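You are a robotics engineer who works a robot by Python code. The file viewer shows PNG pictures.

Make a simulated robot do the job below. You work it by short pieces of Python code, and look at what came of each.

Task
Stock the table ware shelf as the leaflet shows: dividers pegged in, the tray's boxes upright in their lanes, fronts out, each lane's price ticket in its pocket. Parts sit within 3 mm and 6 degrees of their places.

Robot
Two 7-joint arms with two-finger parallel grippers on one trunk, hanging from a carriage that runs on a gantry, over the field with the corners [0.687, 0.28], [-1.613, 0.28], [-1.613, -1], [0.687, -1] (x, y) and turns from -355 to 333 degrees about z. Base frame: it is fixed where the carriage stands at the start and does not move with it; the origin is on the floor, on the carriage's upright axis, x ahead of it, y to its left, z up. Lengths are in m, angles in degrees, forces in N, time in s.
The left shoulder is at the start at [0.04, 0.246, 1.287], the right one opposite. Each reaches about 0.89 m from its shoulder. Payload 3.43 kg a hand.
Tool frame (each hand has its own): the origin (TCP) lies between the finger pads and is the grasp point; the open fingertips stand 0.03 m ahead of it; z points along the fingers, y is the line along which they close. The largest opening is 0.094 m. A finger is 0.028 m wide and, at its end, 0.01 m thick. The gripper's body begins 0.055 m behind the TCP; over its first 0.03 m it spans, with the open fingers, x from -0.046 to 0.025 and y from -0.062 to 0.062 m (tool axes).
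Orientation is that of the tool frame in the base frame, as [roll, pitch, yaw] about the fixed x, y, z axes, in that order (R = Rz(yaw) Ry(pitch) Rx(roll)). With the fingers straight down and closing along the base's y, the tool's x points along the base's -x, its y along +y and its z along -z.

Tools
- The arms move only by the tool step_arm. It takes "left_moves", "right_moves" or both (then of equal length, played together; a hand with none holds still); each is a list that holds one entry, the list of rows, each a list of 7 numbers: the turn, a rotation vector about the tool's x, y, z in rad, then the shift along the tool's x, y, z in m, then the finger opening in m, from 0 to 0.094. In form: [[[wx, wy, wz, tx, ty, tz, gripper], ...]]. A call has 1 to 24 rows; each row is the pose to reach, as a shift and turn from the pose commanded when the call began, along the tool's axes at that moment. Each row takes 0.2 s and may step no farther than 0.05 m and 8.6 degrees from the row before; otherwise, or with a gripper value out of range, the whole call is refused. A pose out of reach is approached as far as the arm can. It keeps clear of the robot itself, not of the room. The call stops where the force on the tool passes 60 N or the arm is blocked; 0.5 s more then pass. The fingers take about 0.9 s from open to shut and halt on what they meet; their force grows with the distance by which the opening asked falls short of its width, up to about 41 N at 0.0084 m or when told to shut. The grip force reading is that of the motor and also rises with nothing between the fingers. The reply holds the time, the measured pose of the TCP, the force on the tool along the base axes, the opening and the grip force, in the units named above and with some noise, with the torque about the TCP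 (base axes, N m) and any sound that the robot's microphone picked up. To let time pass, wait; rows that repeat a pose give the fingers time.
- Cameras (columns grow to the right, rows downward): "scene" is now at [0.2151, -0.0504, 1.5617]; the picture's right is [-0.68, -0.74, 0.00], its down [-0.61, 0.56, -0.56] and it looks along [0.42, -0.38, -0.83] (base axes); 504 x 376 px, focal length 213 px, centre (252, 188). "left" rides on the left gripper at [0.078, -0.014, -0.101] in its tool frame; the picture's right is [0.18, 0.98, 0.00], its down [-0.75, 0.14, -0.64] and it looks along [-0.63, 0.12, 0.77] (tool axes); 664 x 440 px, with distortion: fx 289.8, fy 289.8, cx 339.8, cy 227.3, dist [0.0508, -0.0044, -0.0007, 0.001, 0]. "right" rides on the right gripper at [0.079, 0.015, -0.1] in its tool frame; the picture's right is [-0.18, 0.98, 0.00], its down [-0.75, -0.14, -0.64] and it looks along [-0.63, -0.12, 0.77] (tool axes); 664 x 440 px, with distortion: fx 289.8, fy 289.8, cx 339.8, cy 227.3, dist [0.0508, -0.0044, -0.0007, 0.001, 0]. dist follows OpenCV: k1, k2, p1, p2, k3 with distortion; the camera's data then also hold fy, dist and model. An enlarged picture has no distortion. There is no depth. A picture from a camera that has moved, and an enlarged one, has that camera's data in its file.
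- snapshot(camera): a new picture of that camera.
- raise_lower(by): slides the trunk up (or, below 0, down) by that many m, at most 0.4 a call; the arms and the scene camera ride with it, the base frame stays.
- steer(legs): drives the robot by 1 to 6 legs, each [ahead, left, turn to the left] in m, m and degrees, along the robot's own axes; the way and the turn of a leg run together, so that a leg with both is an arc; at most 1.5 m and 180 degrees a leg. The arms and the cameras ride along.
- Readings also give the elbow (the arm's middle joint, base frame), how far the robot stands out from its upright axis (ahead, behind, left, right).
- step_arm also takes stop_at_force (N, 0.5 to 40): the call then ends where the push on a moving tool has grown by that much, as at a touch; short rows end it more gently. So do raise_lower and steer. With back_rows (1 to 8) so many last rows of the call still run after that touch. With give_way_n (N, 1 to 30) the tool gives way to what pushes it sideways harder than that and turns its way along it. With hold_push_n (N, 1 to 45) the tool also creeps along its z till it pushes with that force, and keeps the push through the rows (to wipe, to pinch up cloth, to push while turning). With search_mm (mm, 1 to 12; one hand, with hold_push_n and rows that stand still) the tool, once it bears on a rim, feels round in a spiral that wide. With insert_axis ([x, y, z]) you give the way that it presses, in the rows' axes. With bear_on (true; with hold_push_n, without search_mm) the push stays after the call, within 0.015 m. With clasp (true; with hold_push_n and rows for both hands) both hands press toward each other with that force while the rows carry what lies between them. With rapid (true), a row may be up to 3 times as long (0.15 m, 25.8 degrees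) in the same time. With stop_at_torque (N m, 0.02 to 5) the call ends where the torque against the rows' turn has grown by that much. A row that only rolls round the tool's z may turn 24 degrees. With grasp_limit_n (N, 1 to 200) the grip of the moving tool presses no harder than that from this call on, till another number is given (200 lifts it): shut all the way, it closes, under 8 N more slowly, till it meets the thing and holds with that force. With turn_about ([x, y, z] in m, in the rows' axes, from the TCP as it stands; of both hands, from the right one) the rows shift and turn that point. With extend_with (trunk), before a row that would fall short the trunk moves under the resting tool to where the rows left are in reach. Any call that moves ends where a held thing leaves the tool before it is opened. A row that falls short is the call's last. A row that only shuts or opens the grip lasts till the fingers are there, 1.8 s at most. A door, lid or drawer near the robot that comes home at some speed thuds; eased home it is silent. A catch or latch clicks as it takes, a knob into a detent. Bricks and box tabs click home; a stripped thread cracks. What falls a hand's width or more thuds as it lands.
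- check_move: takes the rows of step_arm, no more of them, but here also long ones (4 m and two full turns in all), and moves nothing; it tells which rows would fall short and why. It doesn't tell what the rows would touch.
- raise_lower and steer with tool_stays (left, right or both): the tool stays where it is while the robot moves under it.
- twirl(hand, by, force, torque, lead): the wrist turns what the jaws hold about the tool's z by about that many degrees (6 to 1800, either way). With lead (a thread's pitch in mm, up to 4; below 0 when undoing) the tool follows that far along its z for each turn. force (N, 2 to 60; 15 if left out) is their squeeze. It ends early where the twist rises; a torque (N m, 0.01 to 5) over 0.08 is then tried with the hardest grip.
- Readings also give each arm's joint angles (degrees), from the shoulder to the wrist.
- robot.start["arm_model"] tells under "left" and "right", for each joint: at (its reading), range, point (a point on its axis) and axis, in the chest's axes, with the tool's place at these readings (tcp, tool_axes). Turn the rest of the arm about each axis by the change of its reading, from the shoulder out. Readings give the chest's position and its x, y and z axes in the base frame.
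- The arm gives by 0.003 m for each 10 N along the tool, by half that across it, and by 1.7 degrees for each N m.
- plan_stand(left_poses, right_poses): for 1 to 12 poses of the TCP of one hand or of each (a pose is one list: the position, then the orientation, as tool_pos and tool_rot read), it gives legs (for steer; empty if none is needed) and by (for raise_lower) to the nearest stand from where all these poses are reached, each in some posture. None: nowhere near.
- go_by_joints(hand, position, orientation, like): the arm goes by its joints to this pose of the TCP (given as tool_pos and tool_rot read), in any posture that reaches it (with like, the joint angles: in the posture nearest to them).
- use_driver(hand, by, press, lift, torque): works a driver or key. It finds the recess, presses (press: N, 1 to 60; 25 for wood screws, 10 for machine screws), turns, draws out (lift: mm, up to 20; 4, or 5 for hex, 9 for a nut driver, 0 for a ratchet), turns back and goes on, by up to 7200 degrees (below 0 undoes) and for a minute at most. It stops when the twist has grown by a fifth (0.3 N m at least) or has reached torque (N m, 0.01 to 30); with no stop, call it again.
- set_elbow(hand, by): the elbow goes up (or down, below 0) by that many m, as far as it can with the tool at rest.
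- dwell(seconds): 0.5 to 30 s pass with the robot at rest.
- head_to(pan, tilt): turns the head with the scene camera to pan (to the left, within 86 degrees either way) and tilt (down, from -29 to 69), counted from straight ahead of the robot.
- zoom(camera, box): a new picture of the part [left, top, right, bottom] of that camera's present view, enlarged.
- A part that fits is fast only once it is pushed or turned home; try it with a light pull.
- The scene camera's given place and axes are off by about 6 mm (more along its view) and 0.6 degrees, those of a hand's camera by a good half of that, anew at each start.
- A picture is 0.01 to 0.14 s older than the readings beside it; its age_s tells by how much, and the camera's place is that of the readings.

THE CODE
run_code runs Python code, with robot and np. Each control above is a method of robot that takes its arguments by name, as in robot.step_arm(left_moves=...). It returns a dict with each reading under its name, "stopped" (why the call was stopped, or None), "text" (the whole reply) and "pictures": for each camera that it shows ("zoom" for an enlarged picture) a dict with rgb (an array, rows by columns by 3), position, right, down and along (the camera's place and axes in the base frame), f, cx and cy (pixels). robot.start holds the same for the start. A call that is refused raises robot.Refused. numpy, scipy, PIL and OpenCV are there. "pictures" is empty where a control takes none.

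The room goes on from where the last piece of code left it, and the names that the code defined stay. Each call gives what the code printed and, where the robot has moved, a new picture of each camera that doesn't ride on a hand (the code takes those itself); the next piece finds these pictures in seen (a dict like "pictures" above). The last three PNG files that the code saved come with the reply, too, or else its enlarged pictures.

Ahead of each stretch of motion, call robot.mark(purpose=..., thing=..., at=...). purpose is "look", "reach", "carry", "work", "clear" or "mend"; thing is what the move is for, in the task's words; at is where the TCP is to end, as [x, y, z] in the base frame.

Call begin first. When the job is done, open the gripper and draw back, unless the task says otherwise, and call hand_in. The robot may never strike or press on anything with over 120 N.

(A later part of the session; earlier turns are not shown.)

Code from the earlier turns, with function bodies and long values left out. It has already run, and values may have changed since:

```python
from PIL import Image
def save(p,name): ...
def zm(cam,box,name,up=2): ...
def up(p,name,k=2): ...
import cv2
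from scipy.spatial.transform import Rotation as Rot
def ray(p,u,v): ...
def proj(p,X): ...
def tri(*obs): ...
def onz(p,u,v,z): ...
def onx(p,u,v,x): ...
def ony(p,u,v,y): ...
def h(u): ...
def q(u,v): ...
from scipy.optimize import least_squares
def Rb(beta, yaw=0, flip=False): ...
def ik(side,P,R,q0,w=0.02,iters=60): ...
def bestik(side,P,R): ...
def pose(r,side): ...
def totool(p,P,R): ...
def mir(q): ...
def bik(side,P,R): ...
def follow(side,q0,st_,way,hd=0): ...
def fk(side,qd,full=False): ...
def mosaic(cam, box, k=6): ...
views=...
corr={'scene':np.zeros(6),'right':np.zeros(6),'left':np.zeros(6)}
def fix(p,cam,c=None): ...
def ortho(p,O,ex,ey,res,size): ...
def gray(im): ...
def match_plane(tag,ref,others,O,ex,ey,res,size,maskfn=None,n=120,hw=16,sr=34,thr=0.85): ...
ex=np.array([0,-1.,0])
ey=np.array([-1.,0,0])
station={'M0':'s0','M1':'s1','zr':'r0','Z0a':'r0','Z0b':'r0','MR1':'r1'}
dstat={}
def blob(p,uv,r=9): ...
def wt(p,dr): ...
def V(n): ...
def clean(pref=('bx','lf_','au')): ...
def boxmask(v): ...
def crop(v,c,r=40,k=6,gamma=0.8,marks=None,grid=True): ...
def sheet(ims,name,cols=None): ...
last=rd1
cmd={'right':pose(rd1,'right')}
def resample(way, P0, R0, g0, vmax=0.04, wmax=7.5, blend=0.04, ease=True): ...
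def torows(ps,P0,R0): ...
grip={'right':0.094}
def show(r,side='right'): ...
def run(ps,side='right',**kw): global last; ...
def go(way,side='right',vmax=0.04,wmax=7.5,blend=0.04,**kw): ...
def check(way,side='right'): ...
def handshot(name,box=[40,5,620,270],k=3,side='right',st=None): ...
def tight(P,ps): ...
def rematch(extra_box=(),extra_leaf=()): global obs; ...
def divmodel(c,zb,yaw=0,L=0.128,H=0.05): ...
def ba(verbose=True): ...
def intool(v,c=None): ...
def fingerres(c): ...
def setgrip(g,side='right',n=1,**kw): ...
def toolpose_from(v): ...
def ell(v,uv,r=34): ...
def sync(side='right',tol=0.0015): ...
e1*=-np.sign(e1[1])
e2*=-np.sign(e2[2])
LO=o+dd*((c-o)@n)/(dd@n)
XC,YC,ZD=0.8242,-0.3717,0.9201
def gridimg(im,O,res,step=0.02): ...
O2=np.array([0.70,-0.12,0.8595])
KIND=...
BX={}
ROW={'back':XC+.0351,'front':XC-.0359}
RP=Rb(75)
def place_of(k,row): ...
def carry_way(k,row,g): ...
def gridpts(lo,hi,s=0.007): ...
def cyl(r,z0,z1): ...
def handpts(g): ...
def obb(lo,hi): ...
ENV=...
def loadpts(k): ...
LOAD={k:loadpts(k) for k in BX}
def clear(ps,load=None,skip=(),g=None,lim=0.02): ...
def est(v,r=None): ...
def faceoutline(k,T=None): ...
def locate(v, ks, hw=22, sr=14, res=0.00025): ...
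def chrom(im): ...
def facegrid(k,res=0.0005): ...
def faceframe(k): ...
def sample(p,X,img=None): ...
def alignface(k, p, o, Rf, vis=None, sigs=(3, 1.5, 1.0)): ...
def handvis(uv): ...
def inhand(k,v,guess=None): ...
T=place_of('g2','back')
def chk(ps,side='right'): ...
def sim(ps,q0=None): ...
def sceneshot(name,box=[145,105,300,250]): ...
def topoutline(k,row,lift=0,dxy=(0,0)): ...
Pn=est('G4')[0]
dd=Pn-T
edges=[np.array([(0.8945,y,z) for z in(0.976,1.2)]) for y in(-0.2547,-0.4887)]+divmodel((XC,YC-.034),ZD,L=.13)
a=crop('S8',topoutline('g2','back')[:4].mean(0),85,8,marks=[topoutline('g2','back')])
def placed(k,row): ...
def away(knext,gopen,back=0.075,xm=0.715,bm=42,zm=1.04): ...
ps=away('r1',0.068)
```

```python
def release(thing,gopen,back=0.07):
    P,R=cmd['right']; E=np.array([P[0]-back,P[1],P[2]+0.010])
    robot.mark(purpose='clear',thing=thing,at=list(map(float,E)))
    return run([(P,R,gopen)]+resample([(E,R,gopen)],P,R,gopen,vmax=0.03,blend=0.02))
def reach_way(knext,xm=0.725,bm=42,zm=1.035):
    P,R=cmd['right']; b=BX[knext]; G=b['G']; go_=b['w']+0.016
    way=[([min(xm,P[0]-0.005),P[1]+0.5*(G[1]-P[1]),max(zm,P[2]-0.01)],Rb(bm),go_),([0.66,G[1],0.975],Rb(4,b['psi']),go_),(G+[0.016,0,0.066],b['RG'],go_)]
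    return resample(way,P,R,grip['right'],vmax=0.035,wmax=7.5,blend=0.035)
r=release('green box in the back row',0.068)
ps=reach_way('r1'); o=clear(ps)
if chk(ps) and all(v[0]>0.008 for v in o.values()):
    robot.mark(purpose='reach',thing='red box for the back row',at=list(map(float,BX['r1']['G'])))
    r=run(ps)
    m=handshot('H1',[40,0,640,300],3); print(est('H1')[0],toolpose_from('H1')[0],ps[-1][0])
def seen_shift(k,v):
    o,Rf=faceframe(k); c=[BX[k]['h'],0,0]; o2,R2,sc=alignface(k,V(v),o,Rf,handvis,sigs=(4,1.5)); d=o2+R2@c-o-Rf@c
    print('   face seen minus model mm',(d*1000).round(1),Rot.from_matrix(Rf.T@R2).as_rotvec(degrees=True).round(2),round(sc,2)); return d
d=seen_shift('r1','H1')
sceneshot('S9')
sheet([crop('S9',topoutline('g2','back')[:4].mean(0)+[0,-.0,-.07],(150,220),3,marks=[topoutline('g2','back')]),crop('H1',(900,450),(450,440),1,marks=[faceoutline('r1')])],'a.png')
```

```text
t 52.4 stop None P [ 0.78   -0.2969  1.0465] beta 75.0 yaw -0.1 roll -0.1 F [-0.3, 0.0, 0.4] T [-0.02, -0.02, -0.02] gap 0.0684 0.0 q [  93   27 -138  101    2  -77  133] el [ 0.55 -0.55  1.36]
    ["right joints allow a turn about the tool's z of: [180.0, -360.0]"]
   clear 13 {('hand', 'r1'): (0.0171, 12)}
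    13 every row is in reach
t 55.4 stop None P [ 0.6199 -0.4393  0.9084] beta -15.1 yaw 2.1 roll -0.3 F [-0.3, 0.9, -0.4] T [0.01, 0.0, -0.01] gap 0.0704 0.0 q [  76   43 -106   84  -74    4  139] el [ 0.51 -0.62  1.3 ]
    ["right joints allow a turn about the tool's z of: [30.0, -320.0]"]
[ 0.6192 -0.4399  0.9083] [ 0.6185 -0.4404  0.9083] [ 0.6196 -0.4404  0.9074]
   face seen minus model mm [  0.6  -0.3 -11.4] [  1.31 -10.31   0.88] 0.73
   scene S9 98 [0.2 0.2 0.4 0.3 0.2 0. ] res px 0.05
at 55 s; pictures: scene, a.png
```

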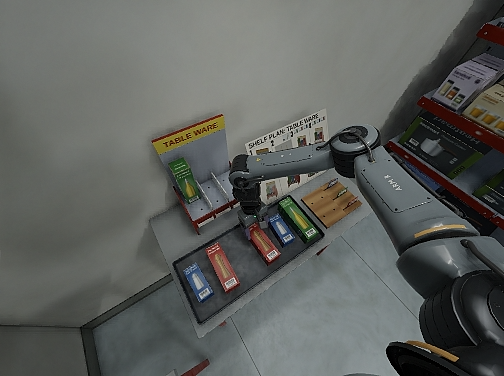

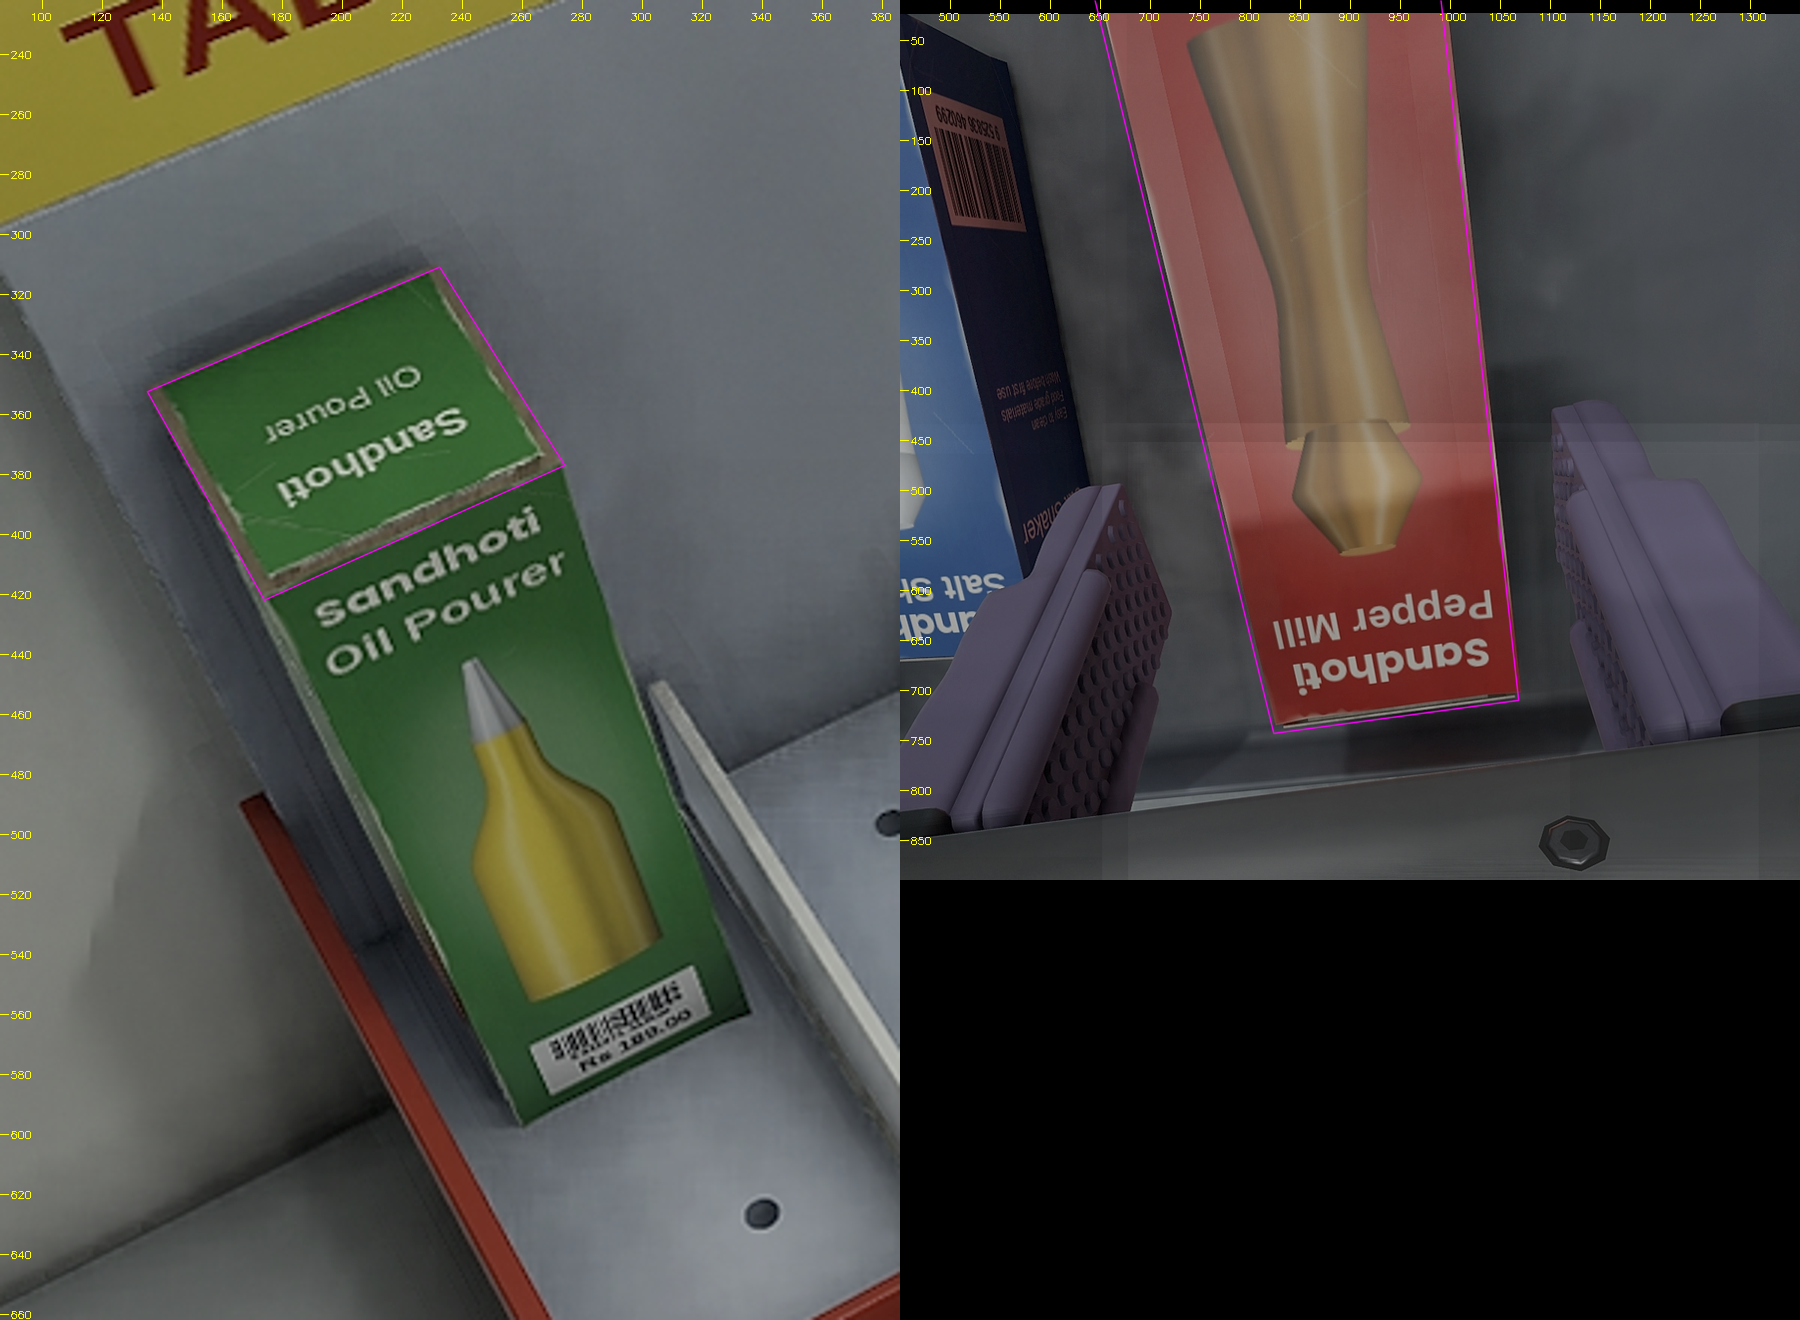

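```python
print('green foot',onz(V('S9'),259,597.5,ZD),onz(V('S9'),335,559,ZD),'want',ROW['back']-.028,KIND['g']['y']+.028,KIND['g']['y']-.028)
def grasp(k,v0,v1):
    b=BX[k]; P,R=est(v0); cmd['right']=((P+cmd['right'][0])/2,cmd['right'][1])
    go([(b['G']+[0.008,0,0.033],b['RG'],b['w']+0.016),(b['G'],b['RG'],b['w']+0.014)],vmax=0.025,blend=0.02)
    r=setgrip(0.0,grasp_limit_n=20); handshot(v1,[40,0,640,300],3); P=est(v1)[0]; print('   grasp at',P,'minus plan',((P-b['G'])*1000).round(1)); return P
def carry_way(k,row,g=0.0,hover=0.018):
    b=BX[k]; T=place_of(k,row); G=b['G']; y=lambda s:G[1]+s*(T[1]-G[1]); zc=T[2]+0.037
    w=[(G+[0.012,0,0.055],b['RG'],g),([0.655,y(.4),max(0.985,zc-0.07)],Rb(10,b['psi']/2),g),([0.70,y(.93),zc-0.008],Rb(43),g)]
    if row=='back': w+=[([0.76,T[1],zc],Rb(66),g),([0.80,T[1],zc-0.006],RP,g),(T+[-0.003,0,hover],RP,g)]
    else: w+=[([0.745,T[1],zc],Rb(68),g),(T+[-0.004,0,0.034],RP,g),(T+[0,0,hover],RP,g)]
    return w
Pg=grasp('r1','H1','H2')
ps=resample(carry_way('r1','back'),*cmd['right'],0,vmax=0.035,wmax=7.5,blend=0.03); clear(ps,LOAD['r1'],skip=('r1',),g=.0575); chk(ps)
sheet([crop('H2',(900,450),(880,440),1,marks=[faceoutline(x) for x in('b1','r1','r2')])],'b.png')
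```

```text
green foot [ 0.8339 -0.2693  0.9201] [ 0.834  -0.3228  0.9201] want 0.8313 -0.26859999999999995 -0.3246
t 56.8 stop None P [ 0.6043 -0.4404  0.8417] beta -14.9 yaw 2.0 roll 0.2 F [0.2, -0.9, 0.2] T [0.03, -0.02, -0.01] gap 0.0684 0.0 q [  70   40 -109   78  -66    2  137] el [ 0.51 -0.61  1.27]
    ["right joints allow a turn about the tool's z of: [40.0, -320.0]"]
t 57.9 stop None P [ 0.6043 -0.4404  0.8419] beta -15.1 yaw 2.0 roll -0.1 F [0.6, 0.4, 0.5] T [0.05, 0.14, -0.04] gap 0.0594 18.4 q [  70   40 -109   78  -66    2  137] el [ 0.51 -0.61  1.27]
    ["right joints allow a turn about the tool's z of: [40.0, -320.0]"]
   grasp at [ 0.6043 -0.4406  0.842 ] minus plan [ 0.7 -0.2  0.6]
   clear 16 {('load', 'table'): (0.0193, 0), ('load', 'lip'): (0.0193, 11), ('load', 'wallR'): (0.0132, 13), ('load', 'div2'): (0.0141, 15), ('hand', 'back'): (0.0156, 15), ('load', 'deck'): (0.018, 15), ('load', 'back'): (0.0102, 15)}
    16 every row is in reach
at 58 s; pictures: scene, b.png
```

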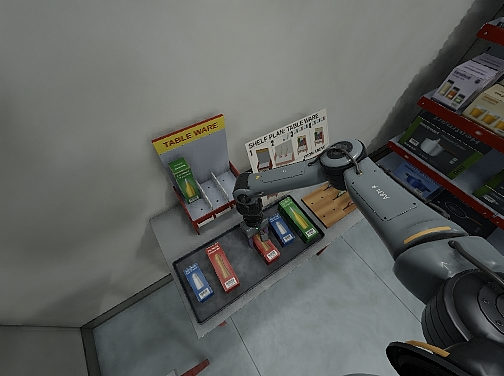

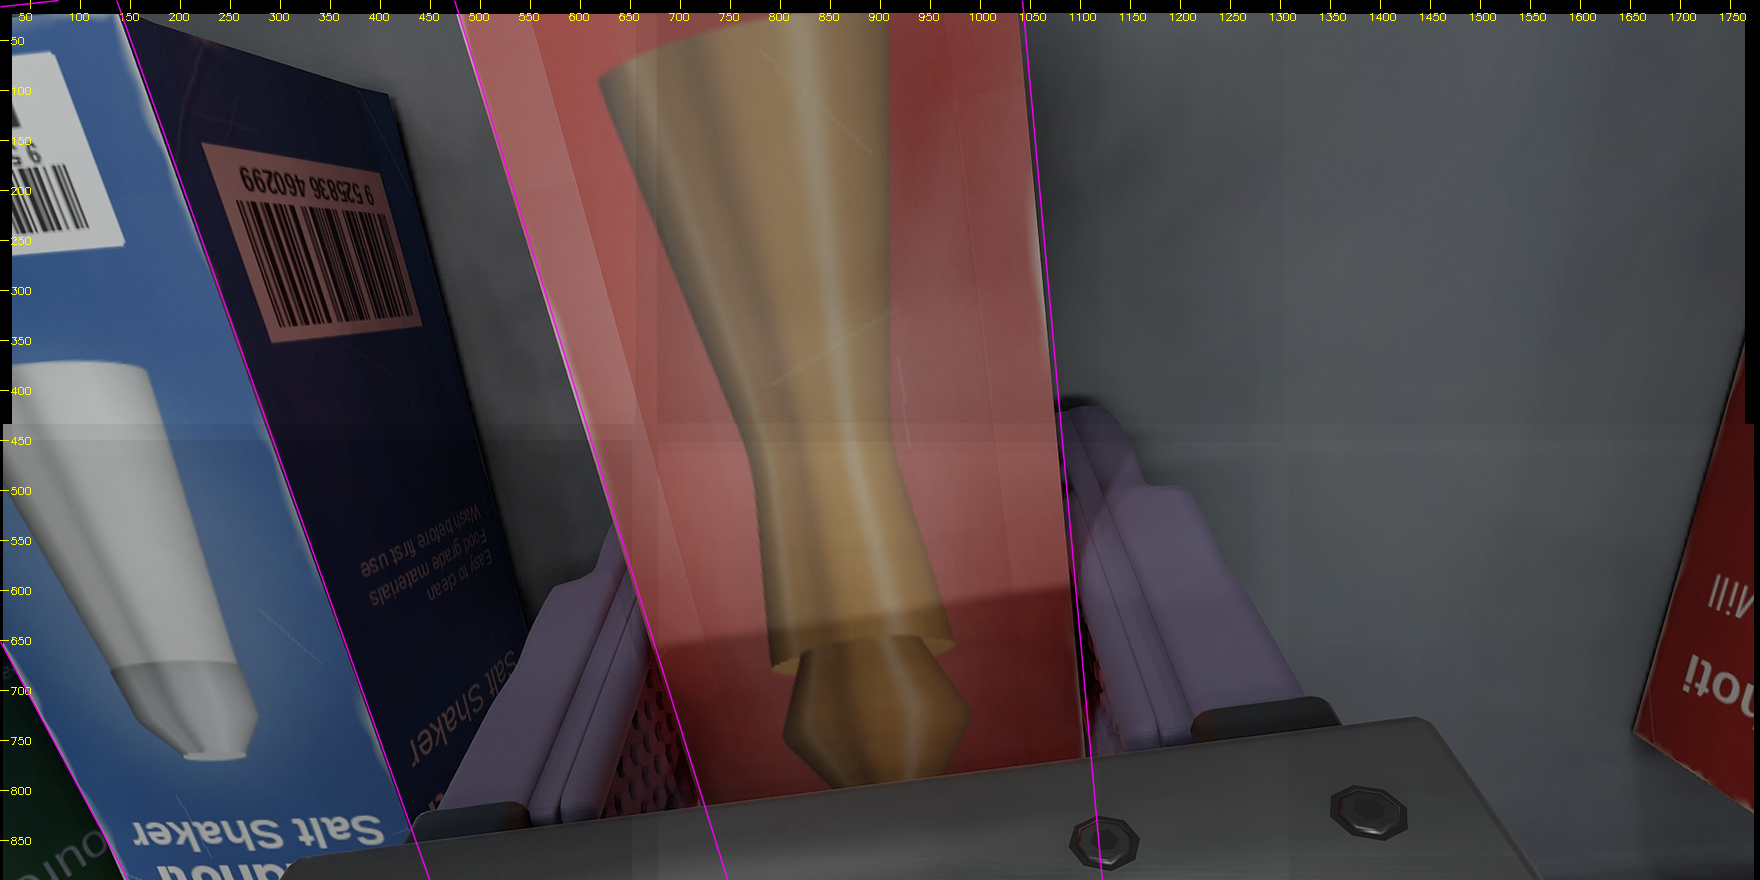

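```python
def carry(k,row,thing,ps,v):
    T=place_of(k,row); robot.mark(purpose='carry',thing=thing,at=list(map(float,T)))
    r=run(ps); handshot(v,[40,0,640,300],3); P=est(v)[0]; print('   hover minus place',((P-T)*1000).round(1),'cmd',((cmd['right'][0]-T)*1000).round(1))
    sceneshot('S'+v); dd=P-T; tl=topoutline(k,row,dd[2],dd[:2])
    sheet([crop('S'+v,tl[:4].mean(0),85,5,marks=[tl]),cv2.resize(crop(v,(900,450),(880,440),1),None,fx=.62,fy=.62)],'a.png'); return P
Ph=carry('r1','back','red box for the back row',ps,'H3')
```

```text
t 61.6 stop None P [ 0.8458 -0.45    1.0421] beta 75.0 yaw -0.1 roll -0.3 F [0.1, 0.6, -1.7] T [-0.01, -0.05, -0.01] gap 0.0594 18.4 q [  76   52 -120   93   31  -50   91] el [ 0.48 -0.67  1.29]
    ["right joints allow a turn about the tool's z of: [180.0, -280.0]"]
   hover minus place [-4.  -0.8 16.9] cmd [-3.  0. 18.]
   scene SH3 103 [-0.4 -0.2  0.3 -0.1  0.1  0.4] res px 0.05
at 62 s; pictures: scene
```

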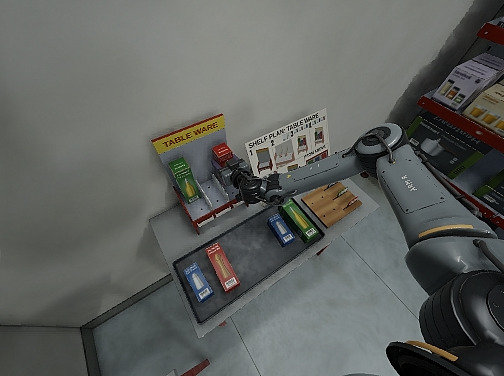

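View /workdir/runs/start0/a.png

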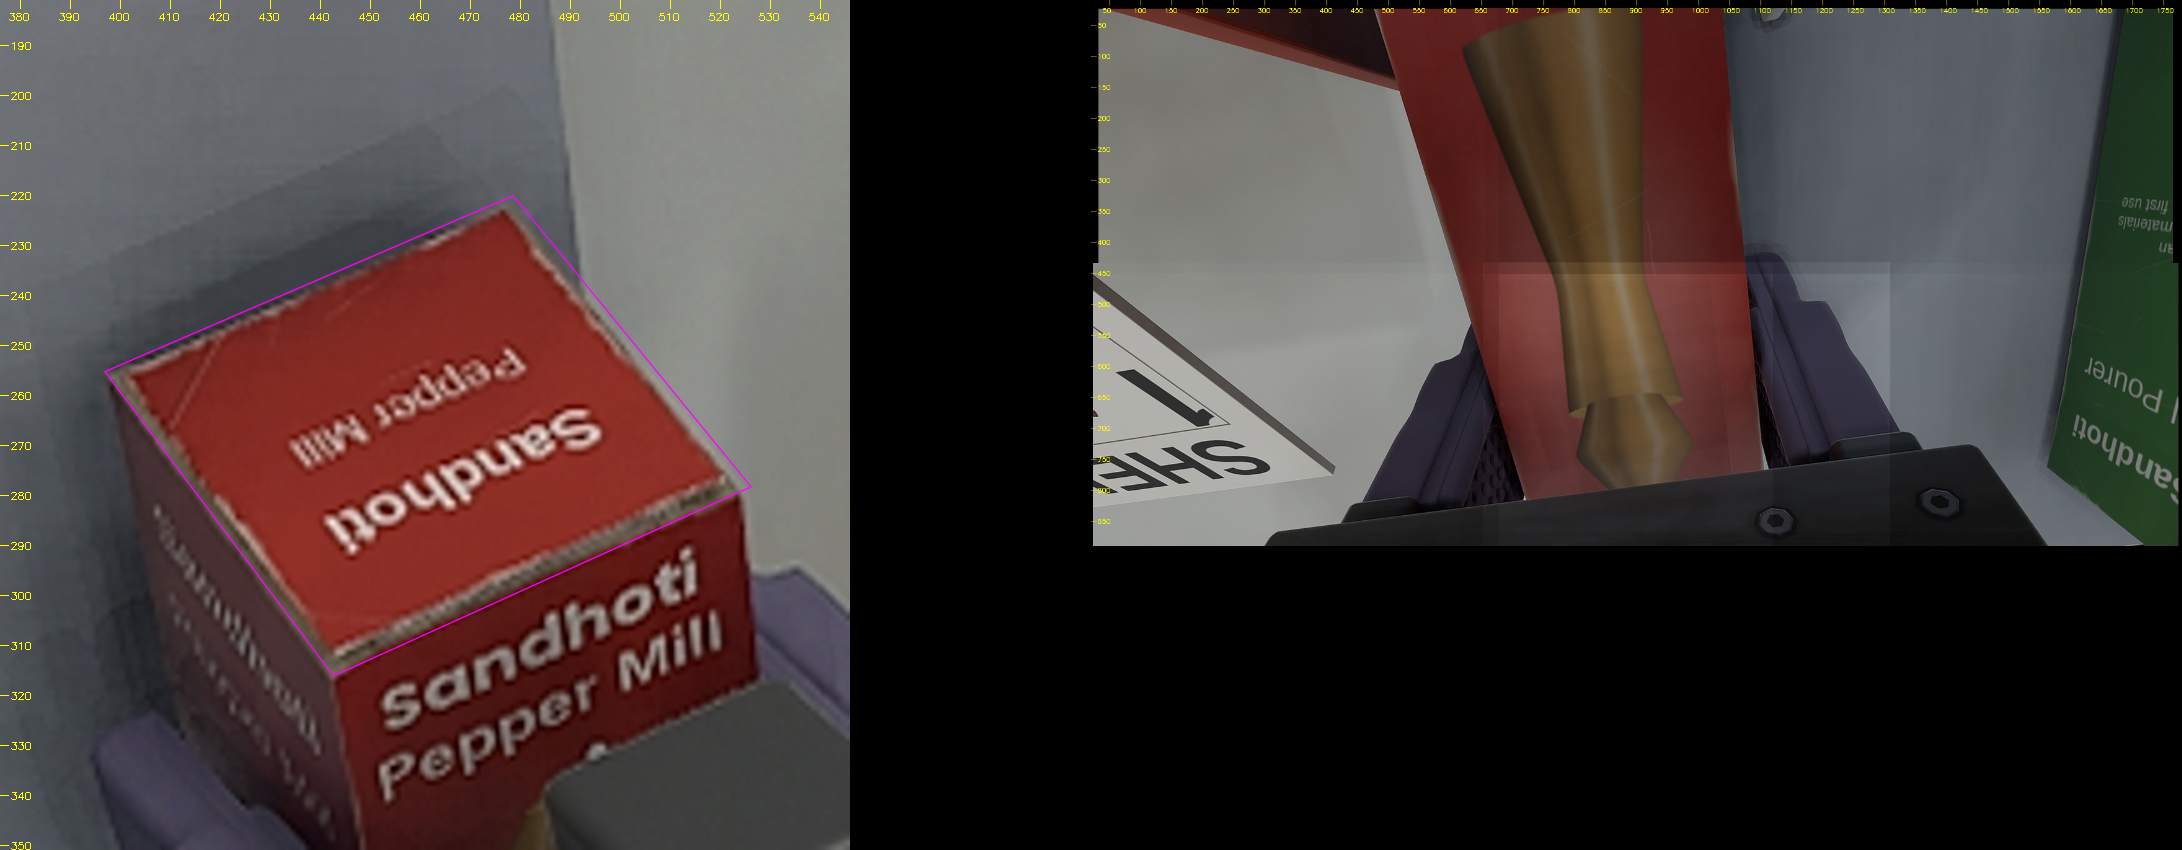

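```python
def sheet(ims,name,cols=None):
    h=max(i.shape[0] for i in ims)
    out=np.hstack([np.vstack([i,np.zeros((h-i.shape[0],i.shape[1],3),np.uint8)]) for i in ims])
    if out.shape[1]>1990: out=cv2.resize(out,None,fx=1990/out.shape[1],fy=1990/out.shape[1],interpolation=cv2.INTER_AREA)
    Image.fromarray(out).save(name)
def setdown(k,row,Pnow,v,adj=(0,0)):
    T=place_of(k,row)+[adj[0],adj[1],0]; cmd['right']=(Pnow,cmd['right'][1])
    r=go([(T+[0,0,0.009],RP,0),(T+[0,0,-0.004],RP,0)],vmax=0.005,blend=0.003,stop_at_force=4)
    handshot(v,[40,0,640,300],3); P=est(v)[0]; cmd['right']=(P,RP); print('   down minus place',((P-place_of(k,row))*1000).round(1))
    sceneshot('S'+v); tl=topoutline(k,row)
    sheet([crop('S'+v,tl[:4].mean(0),85,5,marks=[tl]),cv2.resize(crop(v,(900,450),(880,440),1),None,fx=.62,fy=.62)],'a.png'); return P
setdown('r1','back',Ph,'H4',adj=(-0.0004,-0.0002))
```

```text
t 63.2 stop stopped in row 5 (right hand): the force on the tool changed by as much as was asked; the commanded pose now lies on the row's line, as far along as the tool got P [ 0.851  -0.4482  1.0257] beta 75.0 yaw -0.1 roll -0.2 F [-0.1, 0.5, -0.2] T [0.05, -0.04, 0.0] gap 0.0594 17.8 q [  74   51 -120   90   32  -49   91] el [ 0.48 -0.67  1.29]
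    ["right joints allow a turn about the tool's z of: [180.0, -280.0]", "stopped in row 5 (right hand): the force on the tool changed by as much as was asked; the commanded pose now lies on the row's line, as far along as the tool got"]
   down minus place [1.4 0.8 1.4]
   scene SH4 105 [ 0.1  0.2  0.2 -0.2  0.5  0. ] res px 0.04
at 63 s; pictures: scene, a.png
```

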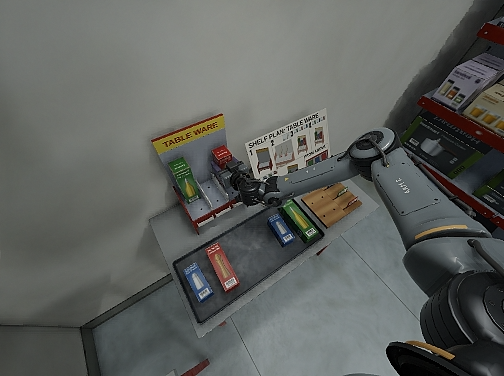

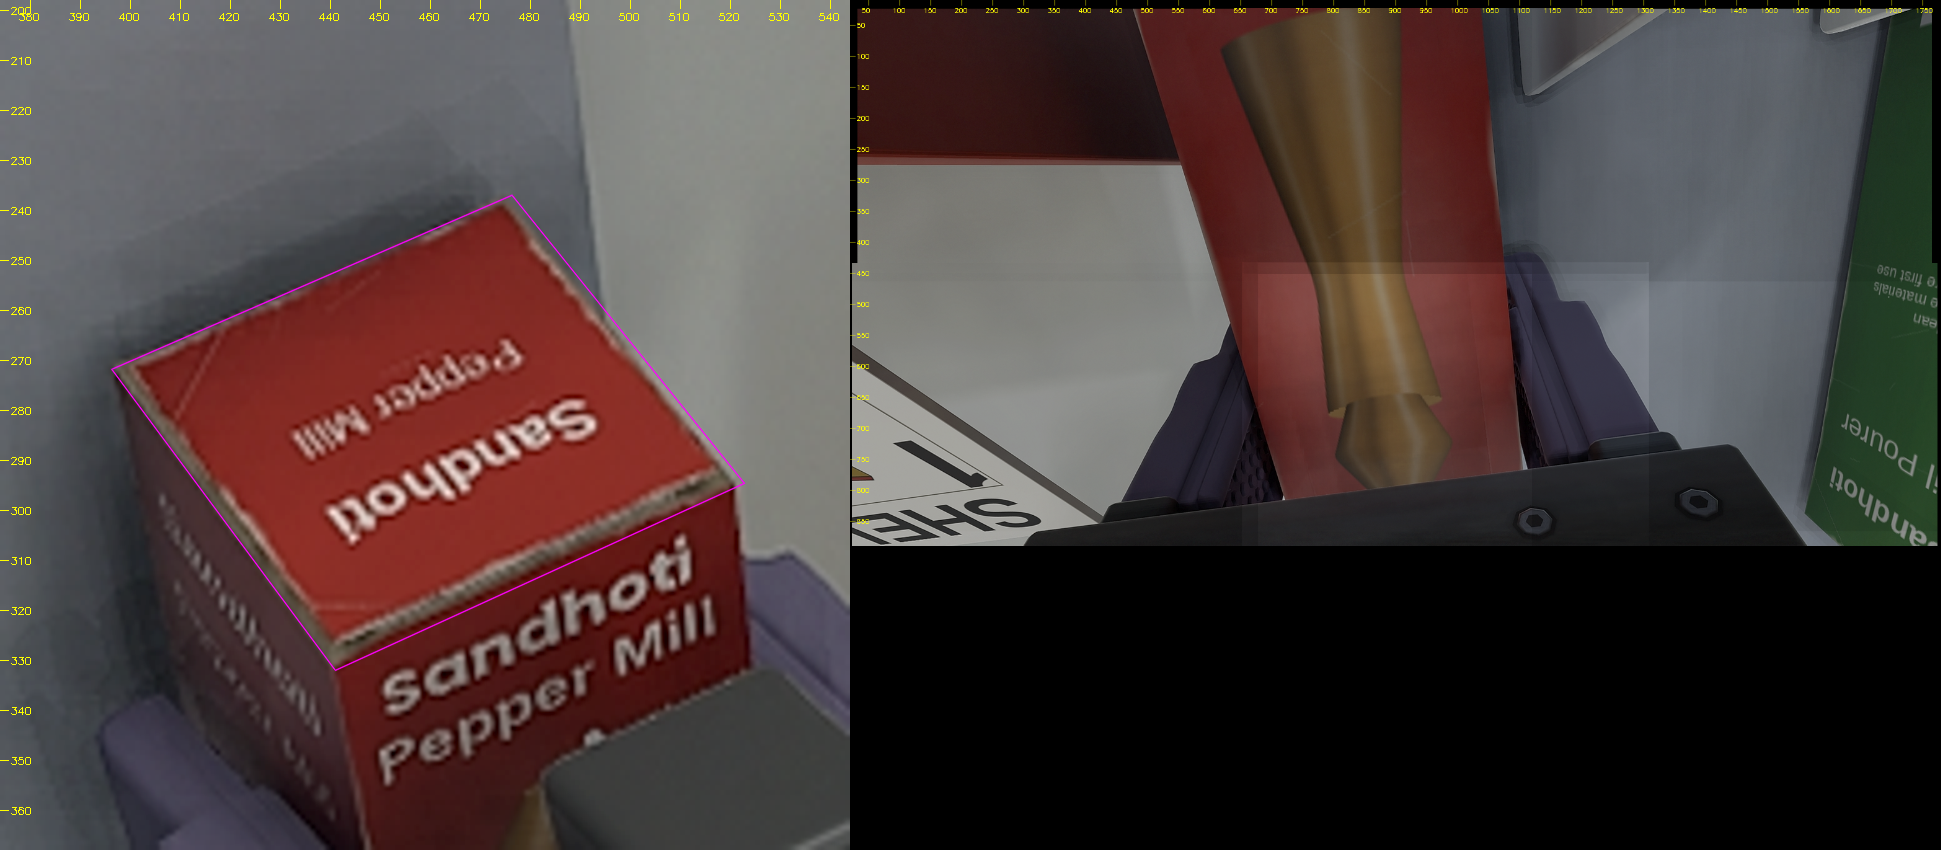

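```python
def nextbox(kdone,row,thing_done,gopen,knext,thing,v,**kw):
    placed(kdone,row); release(thing_done,gopen)
    ps=reach_way(knext,**kw); o=clear(ps)
    if not(chk(ps) and all(x[0]>0.008 for x in o.values())): print('NOT RUN'); return
    robot.mark(purpose='reach',thing=thing,at=list(map(float,BX[knext]['G'])))
    run(ps); handshot(v,[40,0,640,300],3); print('   pre minus plan',((est(v)[0]-ps[-1][0])*1000).round(1))
    sceneshot('S'+v)
    sheet([crop('S'+v,(390,500),(300,290),2,marks=[topoutline(k,r_) for k,r_ in DONE]),crop(v,(900,450),(380,440),1,marks=[faceoutline(knext)])],'a.png')
DONE=[('g2','back'),('r1','back')]
nextbox('r1','back','red box in the back row',0.068,'b1','blue box for the back row','I1')
```

```text
t 64.7 stop None P [ 0.7808 -0.449   1.0369] beta 75.0 yaw -0.2 roll -0.1 F [-0.7, -0.2, 0.6] T [0.0, -0.02, 0.01] gap 0.0673 0.1 q [  72   56 -123  104   48  -54   76] el [ 0.46 -0.69  1.28]
    ["right joints allow a turn about the tool's z of: [110.0, -260.0]"]
   clear 14 {('hand', 'g1'): (0.02, 13)}
    14 every row is in reach
t 67.9 stop None P [ 0.6239 -0.5378  0.9073] beta -14.9 yaw -4.1 roll -0.2 F [0.7, -0.3, 0.4] T [-0.01, 0.02, 0.0] gap 0.0664 0.0 q [  74   54 -103   81  -74    4  132] el [ 0.48 -0.67  1.3 ]
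    ["right joints allow a turn about the tool's z of: [40.0, -310.0]"]
   pre minus plan [-1.3 -0.4  0.4]
   scene SI1 103 [-0.2  0.1  0.2 -0.1  0.5  0.1] res px 0.05
at 68 s; pictures: scene, a.png
```

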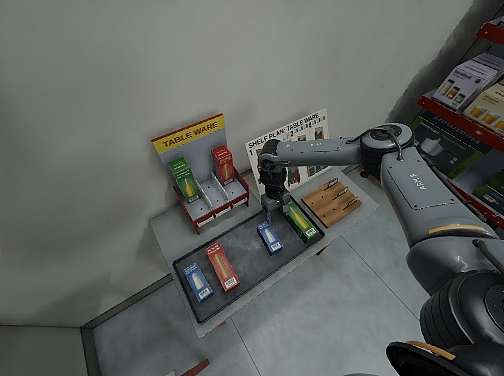

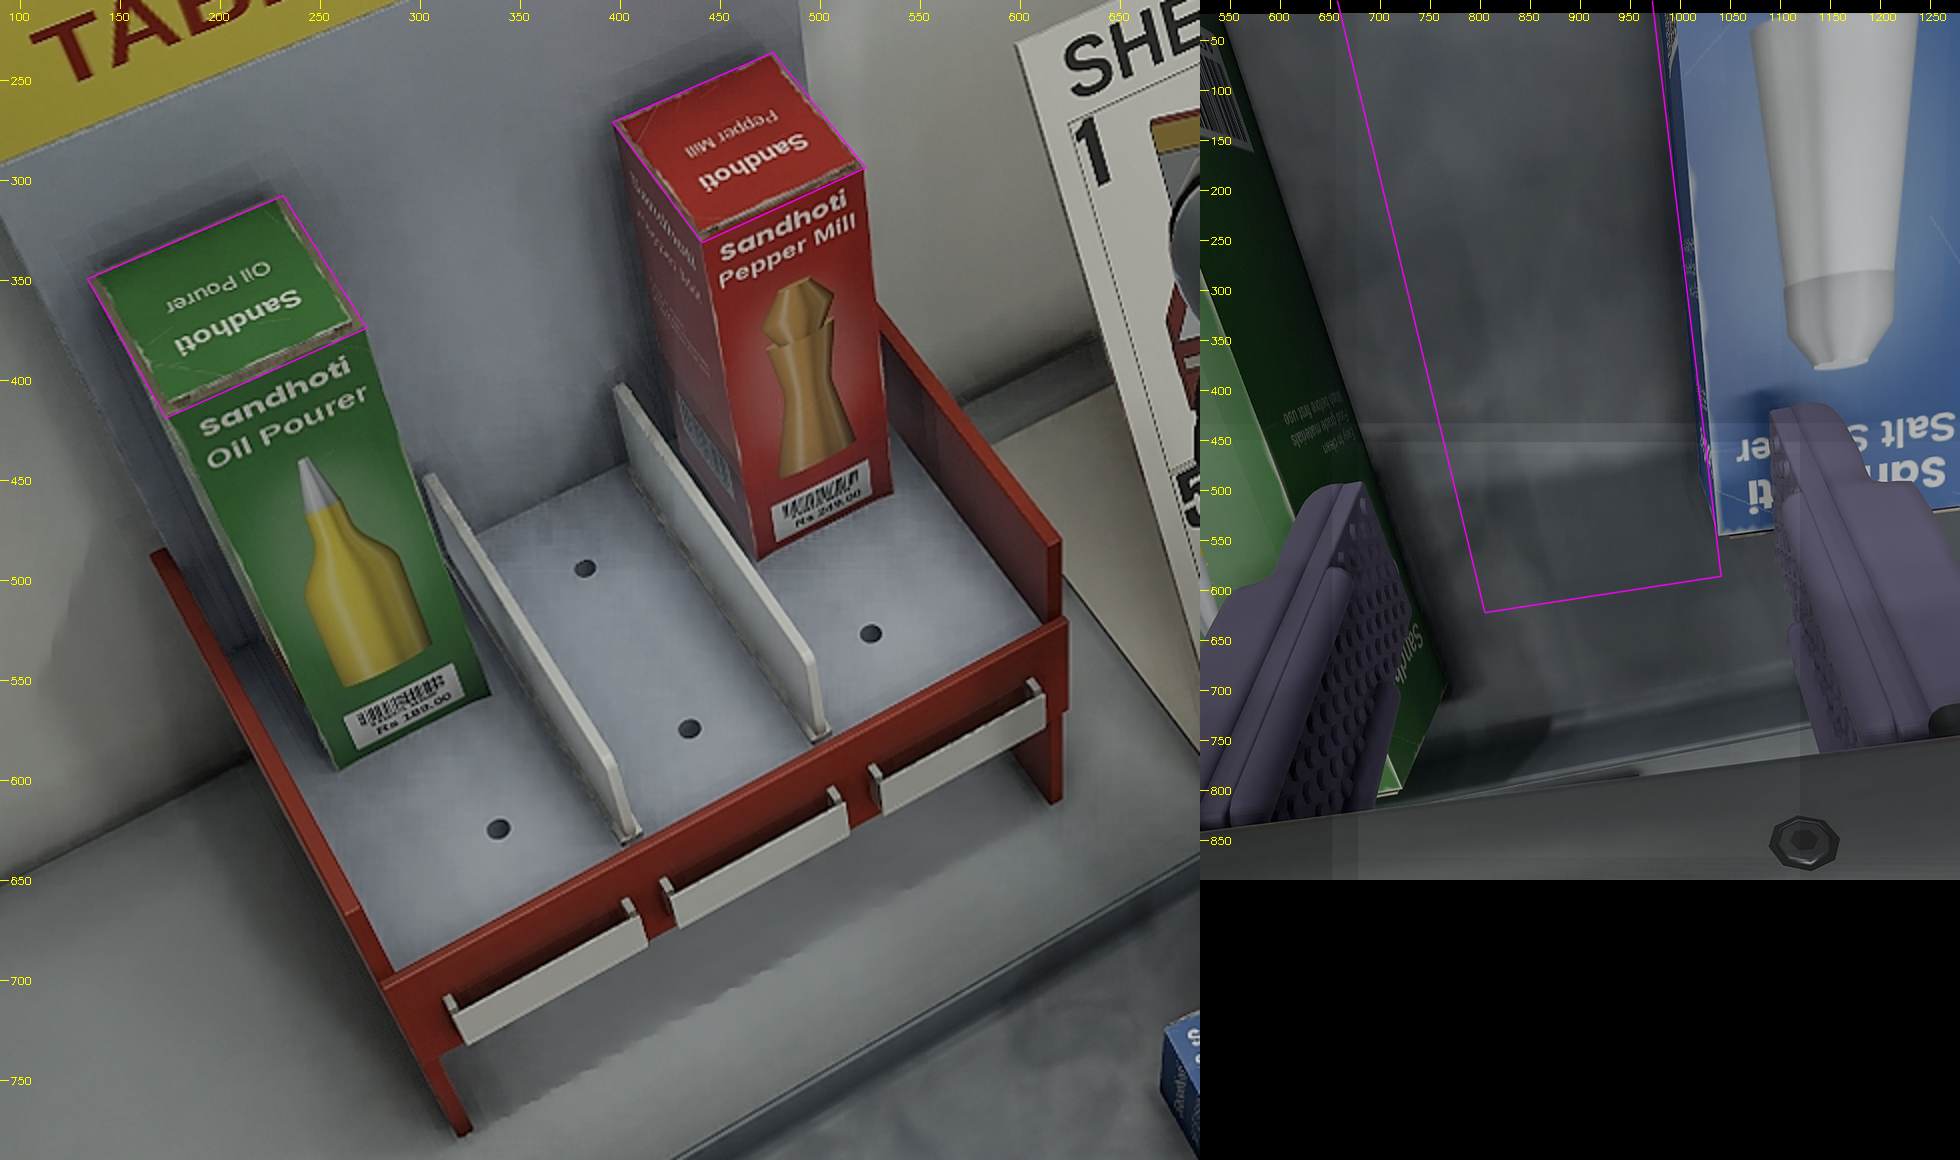

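```python
print(last['text'])
sceneshot('ST',[145,105,385,340])
b_=ortho(V('ST'),O2,ex,ey,0.0003,(1900,780))
def draw(im,C,O_=O2,res=0.0003):
    uv=np.stack([(C-O_)@ex,(C-O_)@ey],1)/res; cv2.polylines(im,[np.round(uv*16).astype(np.int32)],False,(255,0,255),1,cv2.LINE_AA,4)
b_=np.clip(b_*1.4,0,255).astype(np.uint8)
cp=V('ST')['position']
for k in('g1','b1','r2','b2'):
    C=faceoutline(k); draw(b_,cp+(C-cp)*((O2[2]-cp[2])/(C[:,2:]-cp[2])))
Image.fromarray(b_).save('b.png'); save(views['I1'][0],'r.png')
```

```text
time: 67.9
left_tool_pos: [0.6054, 0.2342, 1.3596]
left_tool_rot: [-179.9, 0.1, -170.0]
left_force: [-0.3, 0.1, 0.0]
left_ft_torque: [0.01, 0.0, -0.01]
left_finger_gap: 0.0941
left_grasp_force: 0.0
left_joint angles: [135.9, -9.9, 123.5, 73.5, 83.9, 49.3, -142.4]
left_elbow: [0.3865, 0.0341, 1.5963]
right_tool_pos: [0.6239, -0.5378, 0.9073]
right_tool_rot: [-179.8, -14.9, 175.8]
right_force: [0.7, -0.3, 0.4]
right_ft_torque: [-0.01, 0.02, 0.0]
right_finger_gap: 0.0664
right_grasp_force: 0.0
right_joint angles: [74.0, 53.7, -102.7, 81.2, -74.5, 4.3, 131.6]
right_elbow: [0.4751, -0.6733, 1.296]
right joints allow a turn about the tool's z of: [40.0, -310.0]
trunk travel left (down, up): [-0.519, 0.262]
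robot x, y, heading: [0.1367, -0.2268, 10.3]
stands out: [0.595, 0.094, 0.474, 0.574]
chest position: [0.1384, -0.2261, 1.3652]
chest axes: [[0.9847, 0.1745, -0.0001], [-0.1745, 0.9847, 0.0], [0.0001, 0.0, 1.0]]
head pan, tilt: [-42.5, 55.7]
   scene ST 103 [0.  0.3 0.1 0.  0.2 0.1] res px 0.03
at 68 s; pictures: b.png, r.png
```

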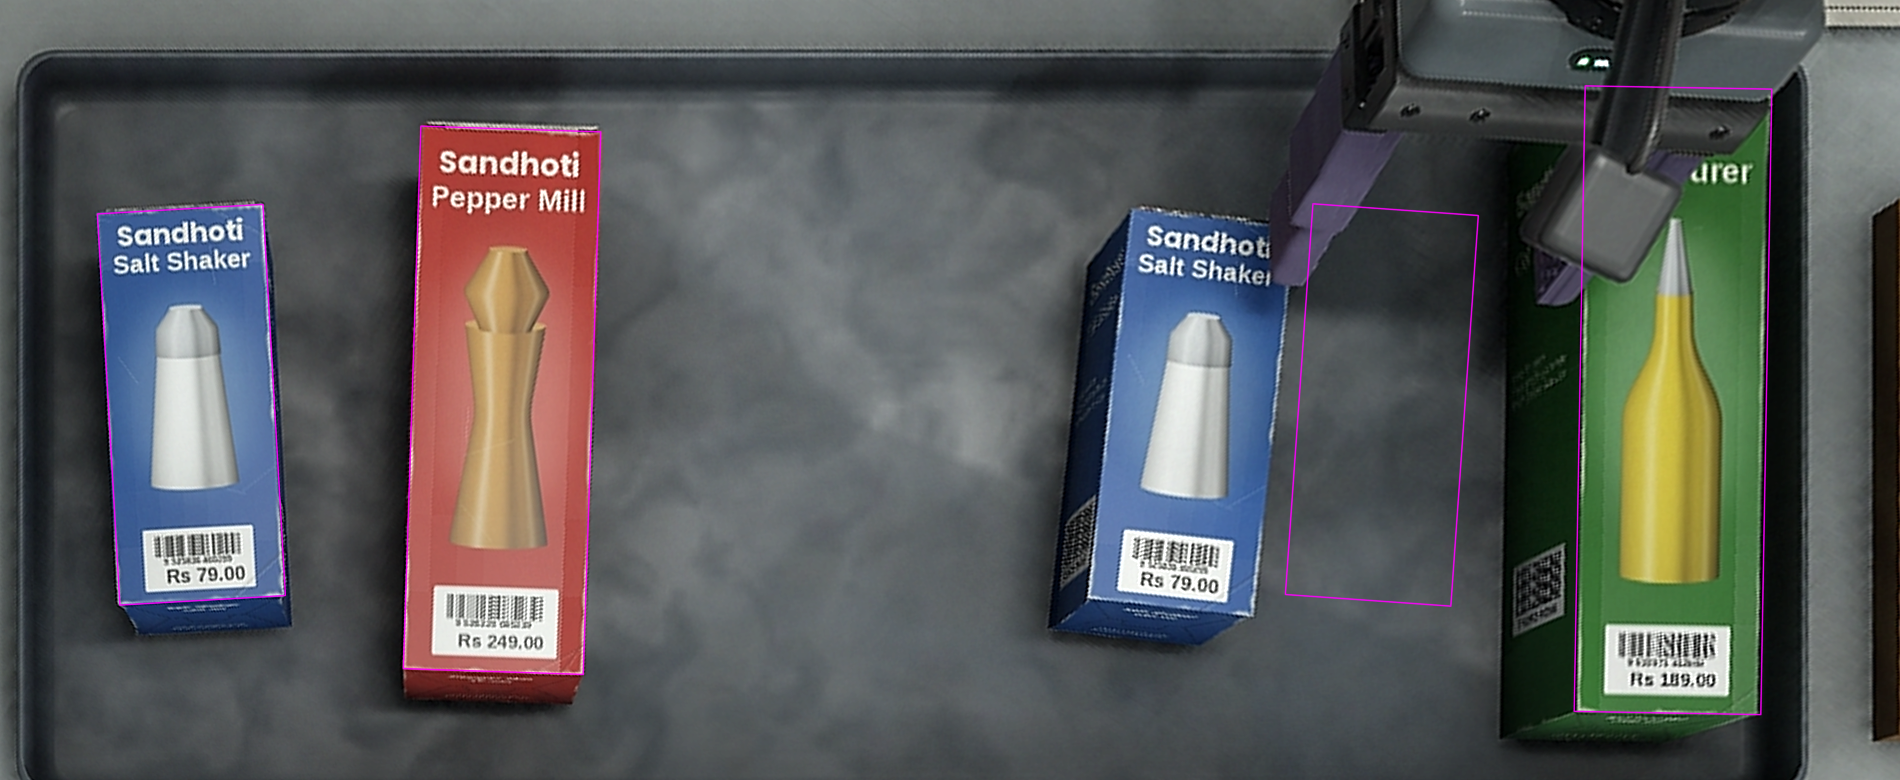

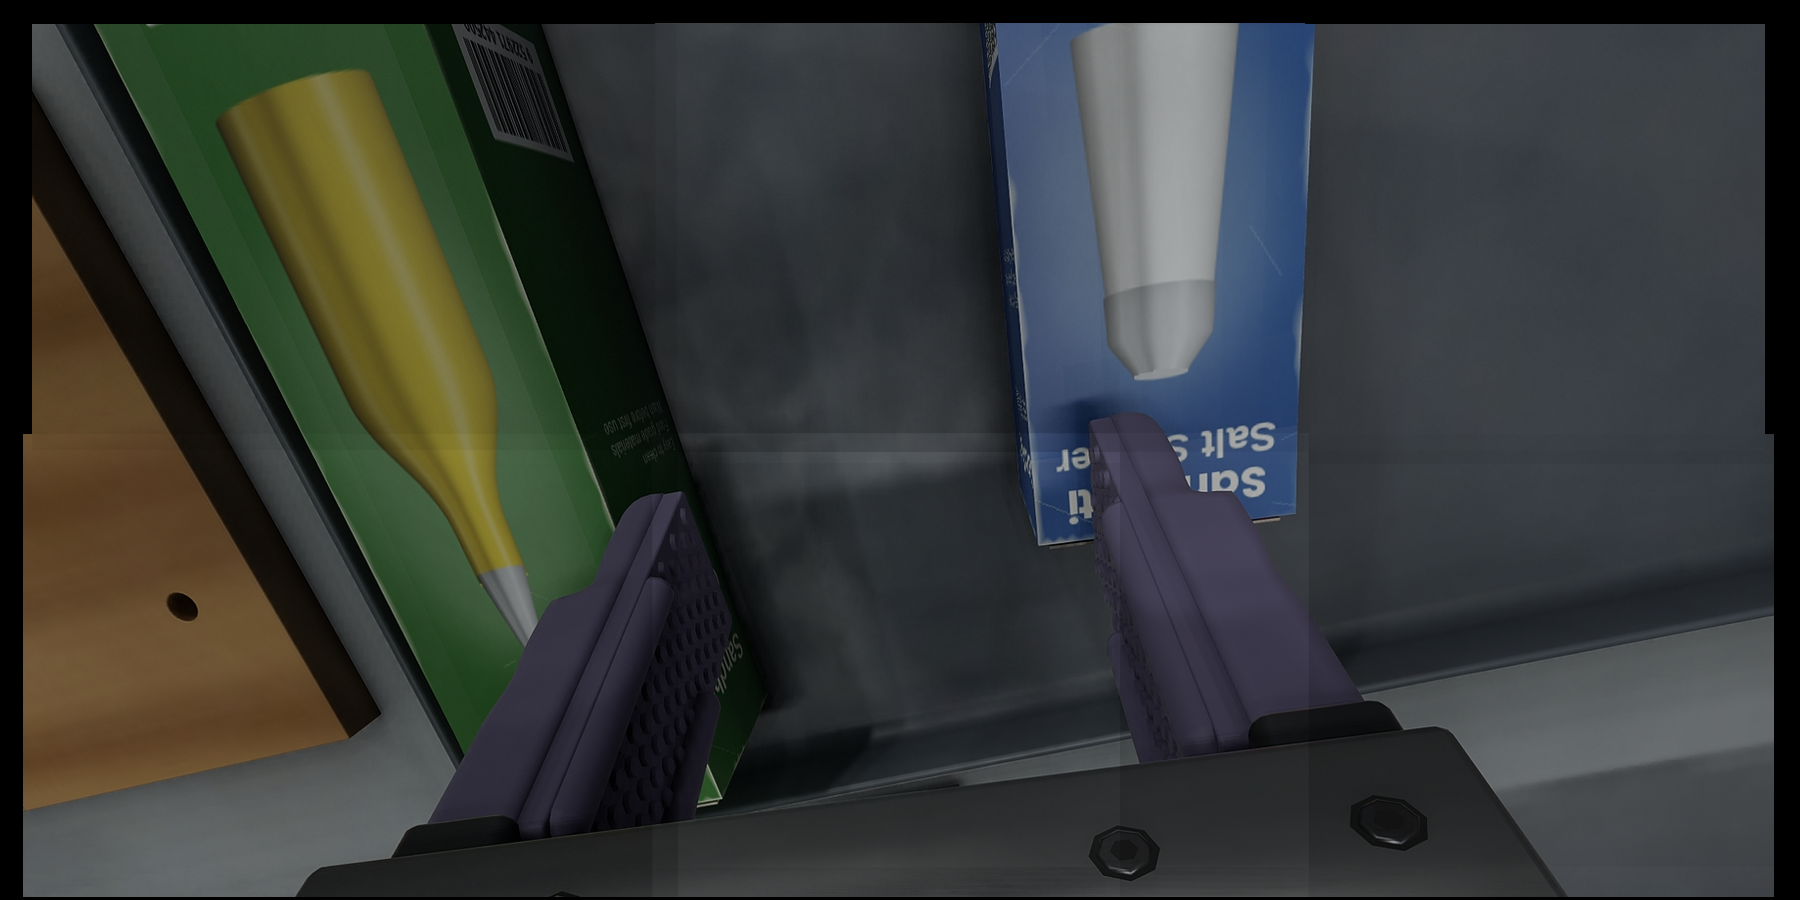

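```python
def setbox(k,top,bot):
    K=KIND[k[0]]; u=top-bot; u[2]=0; L=np.linalg.norm(u); u/=L; psi=np.degrees(np.arctan2(u[1],u[0]))
    b=BX[k]=dict(K,bot=bot,u=u,L=BX[k]['L'],psi=psi,G=bot+u*K['h']-[0,0,K['dz']],RG=Rb(-15,psi))
    ENV[k]=(b['bot']+b['u']*b['L']/2-[0,0,b['d']/2],Rot.from_euler('z',b['psi'],degrees=True).as_matrix(),np.array([b['L']/2,b['w']/2,b['d']/2]))
    print(k,bot,round(L,4),round(psi,1),b['G'])
cp=V('ST')['position']; C=np.array([O2+0.0003*(u*ex+v*ey) for u,v in [(1131,209),(1296,225),(1255,616),(1090,599)]]); C=cp+(C-cp)*((0.8555-cp[2])/(C[:,2:]-cp[2])); print(C)
Ch=np.array([onz(V('I1'),u,v,0.8555) for u,v in [(1296,513),(1040,545),(1314,26),(1001,100)]]); print(Ch)
setbox('b1',C[:2].mean(0),C[2:].mean(0))
b=BX['b1']; cmd['right']=((est('I1')[0]+cmd['right'][0])/2,cmd['right'][1])
robot.mark(purpose='mend',thing='blue box for the back row, which has shifted',at=list(map(float,b['G'])))
r=go([(b['G']+[0.015,0,0.064],b['RG'],0.068)],vmax=0.03,blend=0.02)
handshot('I2',[40,0,640,300],3); print('   pre minus plan',((est('I2')[0]-cmd['right'][0])*1000).round(1))
sheet([crop('I2',(900,450),(500,440),1,marks=[faceoutline('b1')])],'a.png')
```

```text
[[ 0.6387 -0.4604  0.8555]
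 [ 0.6339 -0.5102  0.8555]
 [ 0.516  -0.4978  0.8555]
 [ 0.5211 -0.448   0.8555]]
[[ 0.637  -0.4645  0.8555]
 [ 0.6318 -0.5138  0.8555]
 [ 0.5589 -0.4567  0.8555]
 [ 0.556  -0.5062  0.8555]]
b1 [ 0.5185 -0.4729  0.8555] 0.1184 -6.0 [ 0.6061 -0.4821  0.841 ]
t 69.0 stop None P [ 0.6201 -0.4829  0.9058] beta -14.8 yaw -6.0 roll -0.3 F [0.0, -0.7, 0.0] T [0.0, -0.01, 0.02] gap 0.0702 0.1 q [  74   49 -102   84  -74    3  141] el [ 0.49 -0.65  1.29]
    ["right joints allow a turn about the tool's z of: [30.0, -320.0]"]
   pre minus plan [-0.7 -0.1 -0.1]
at 69 s; pictures: scene, a.png
```

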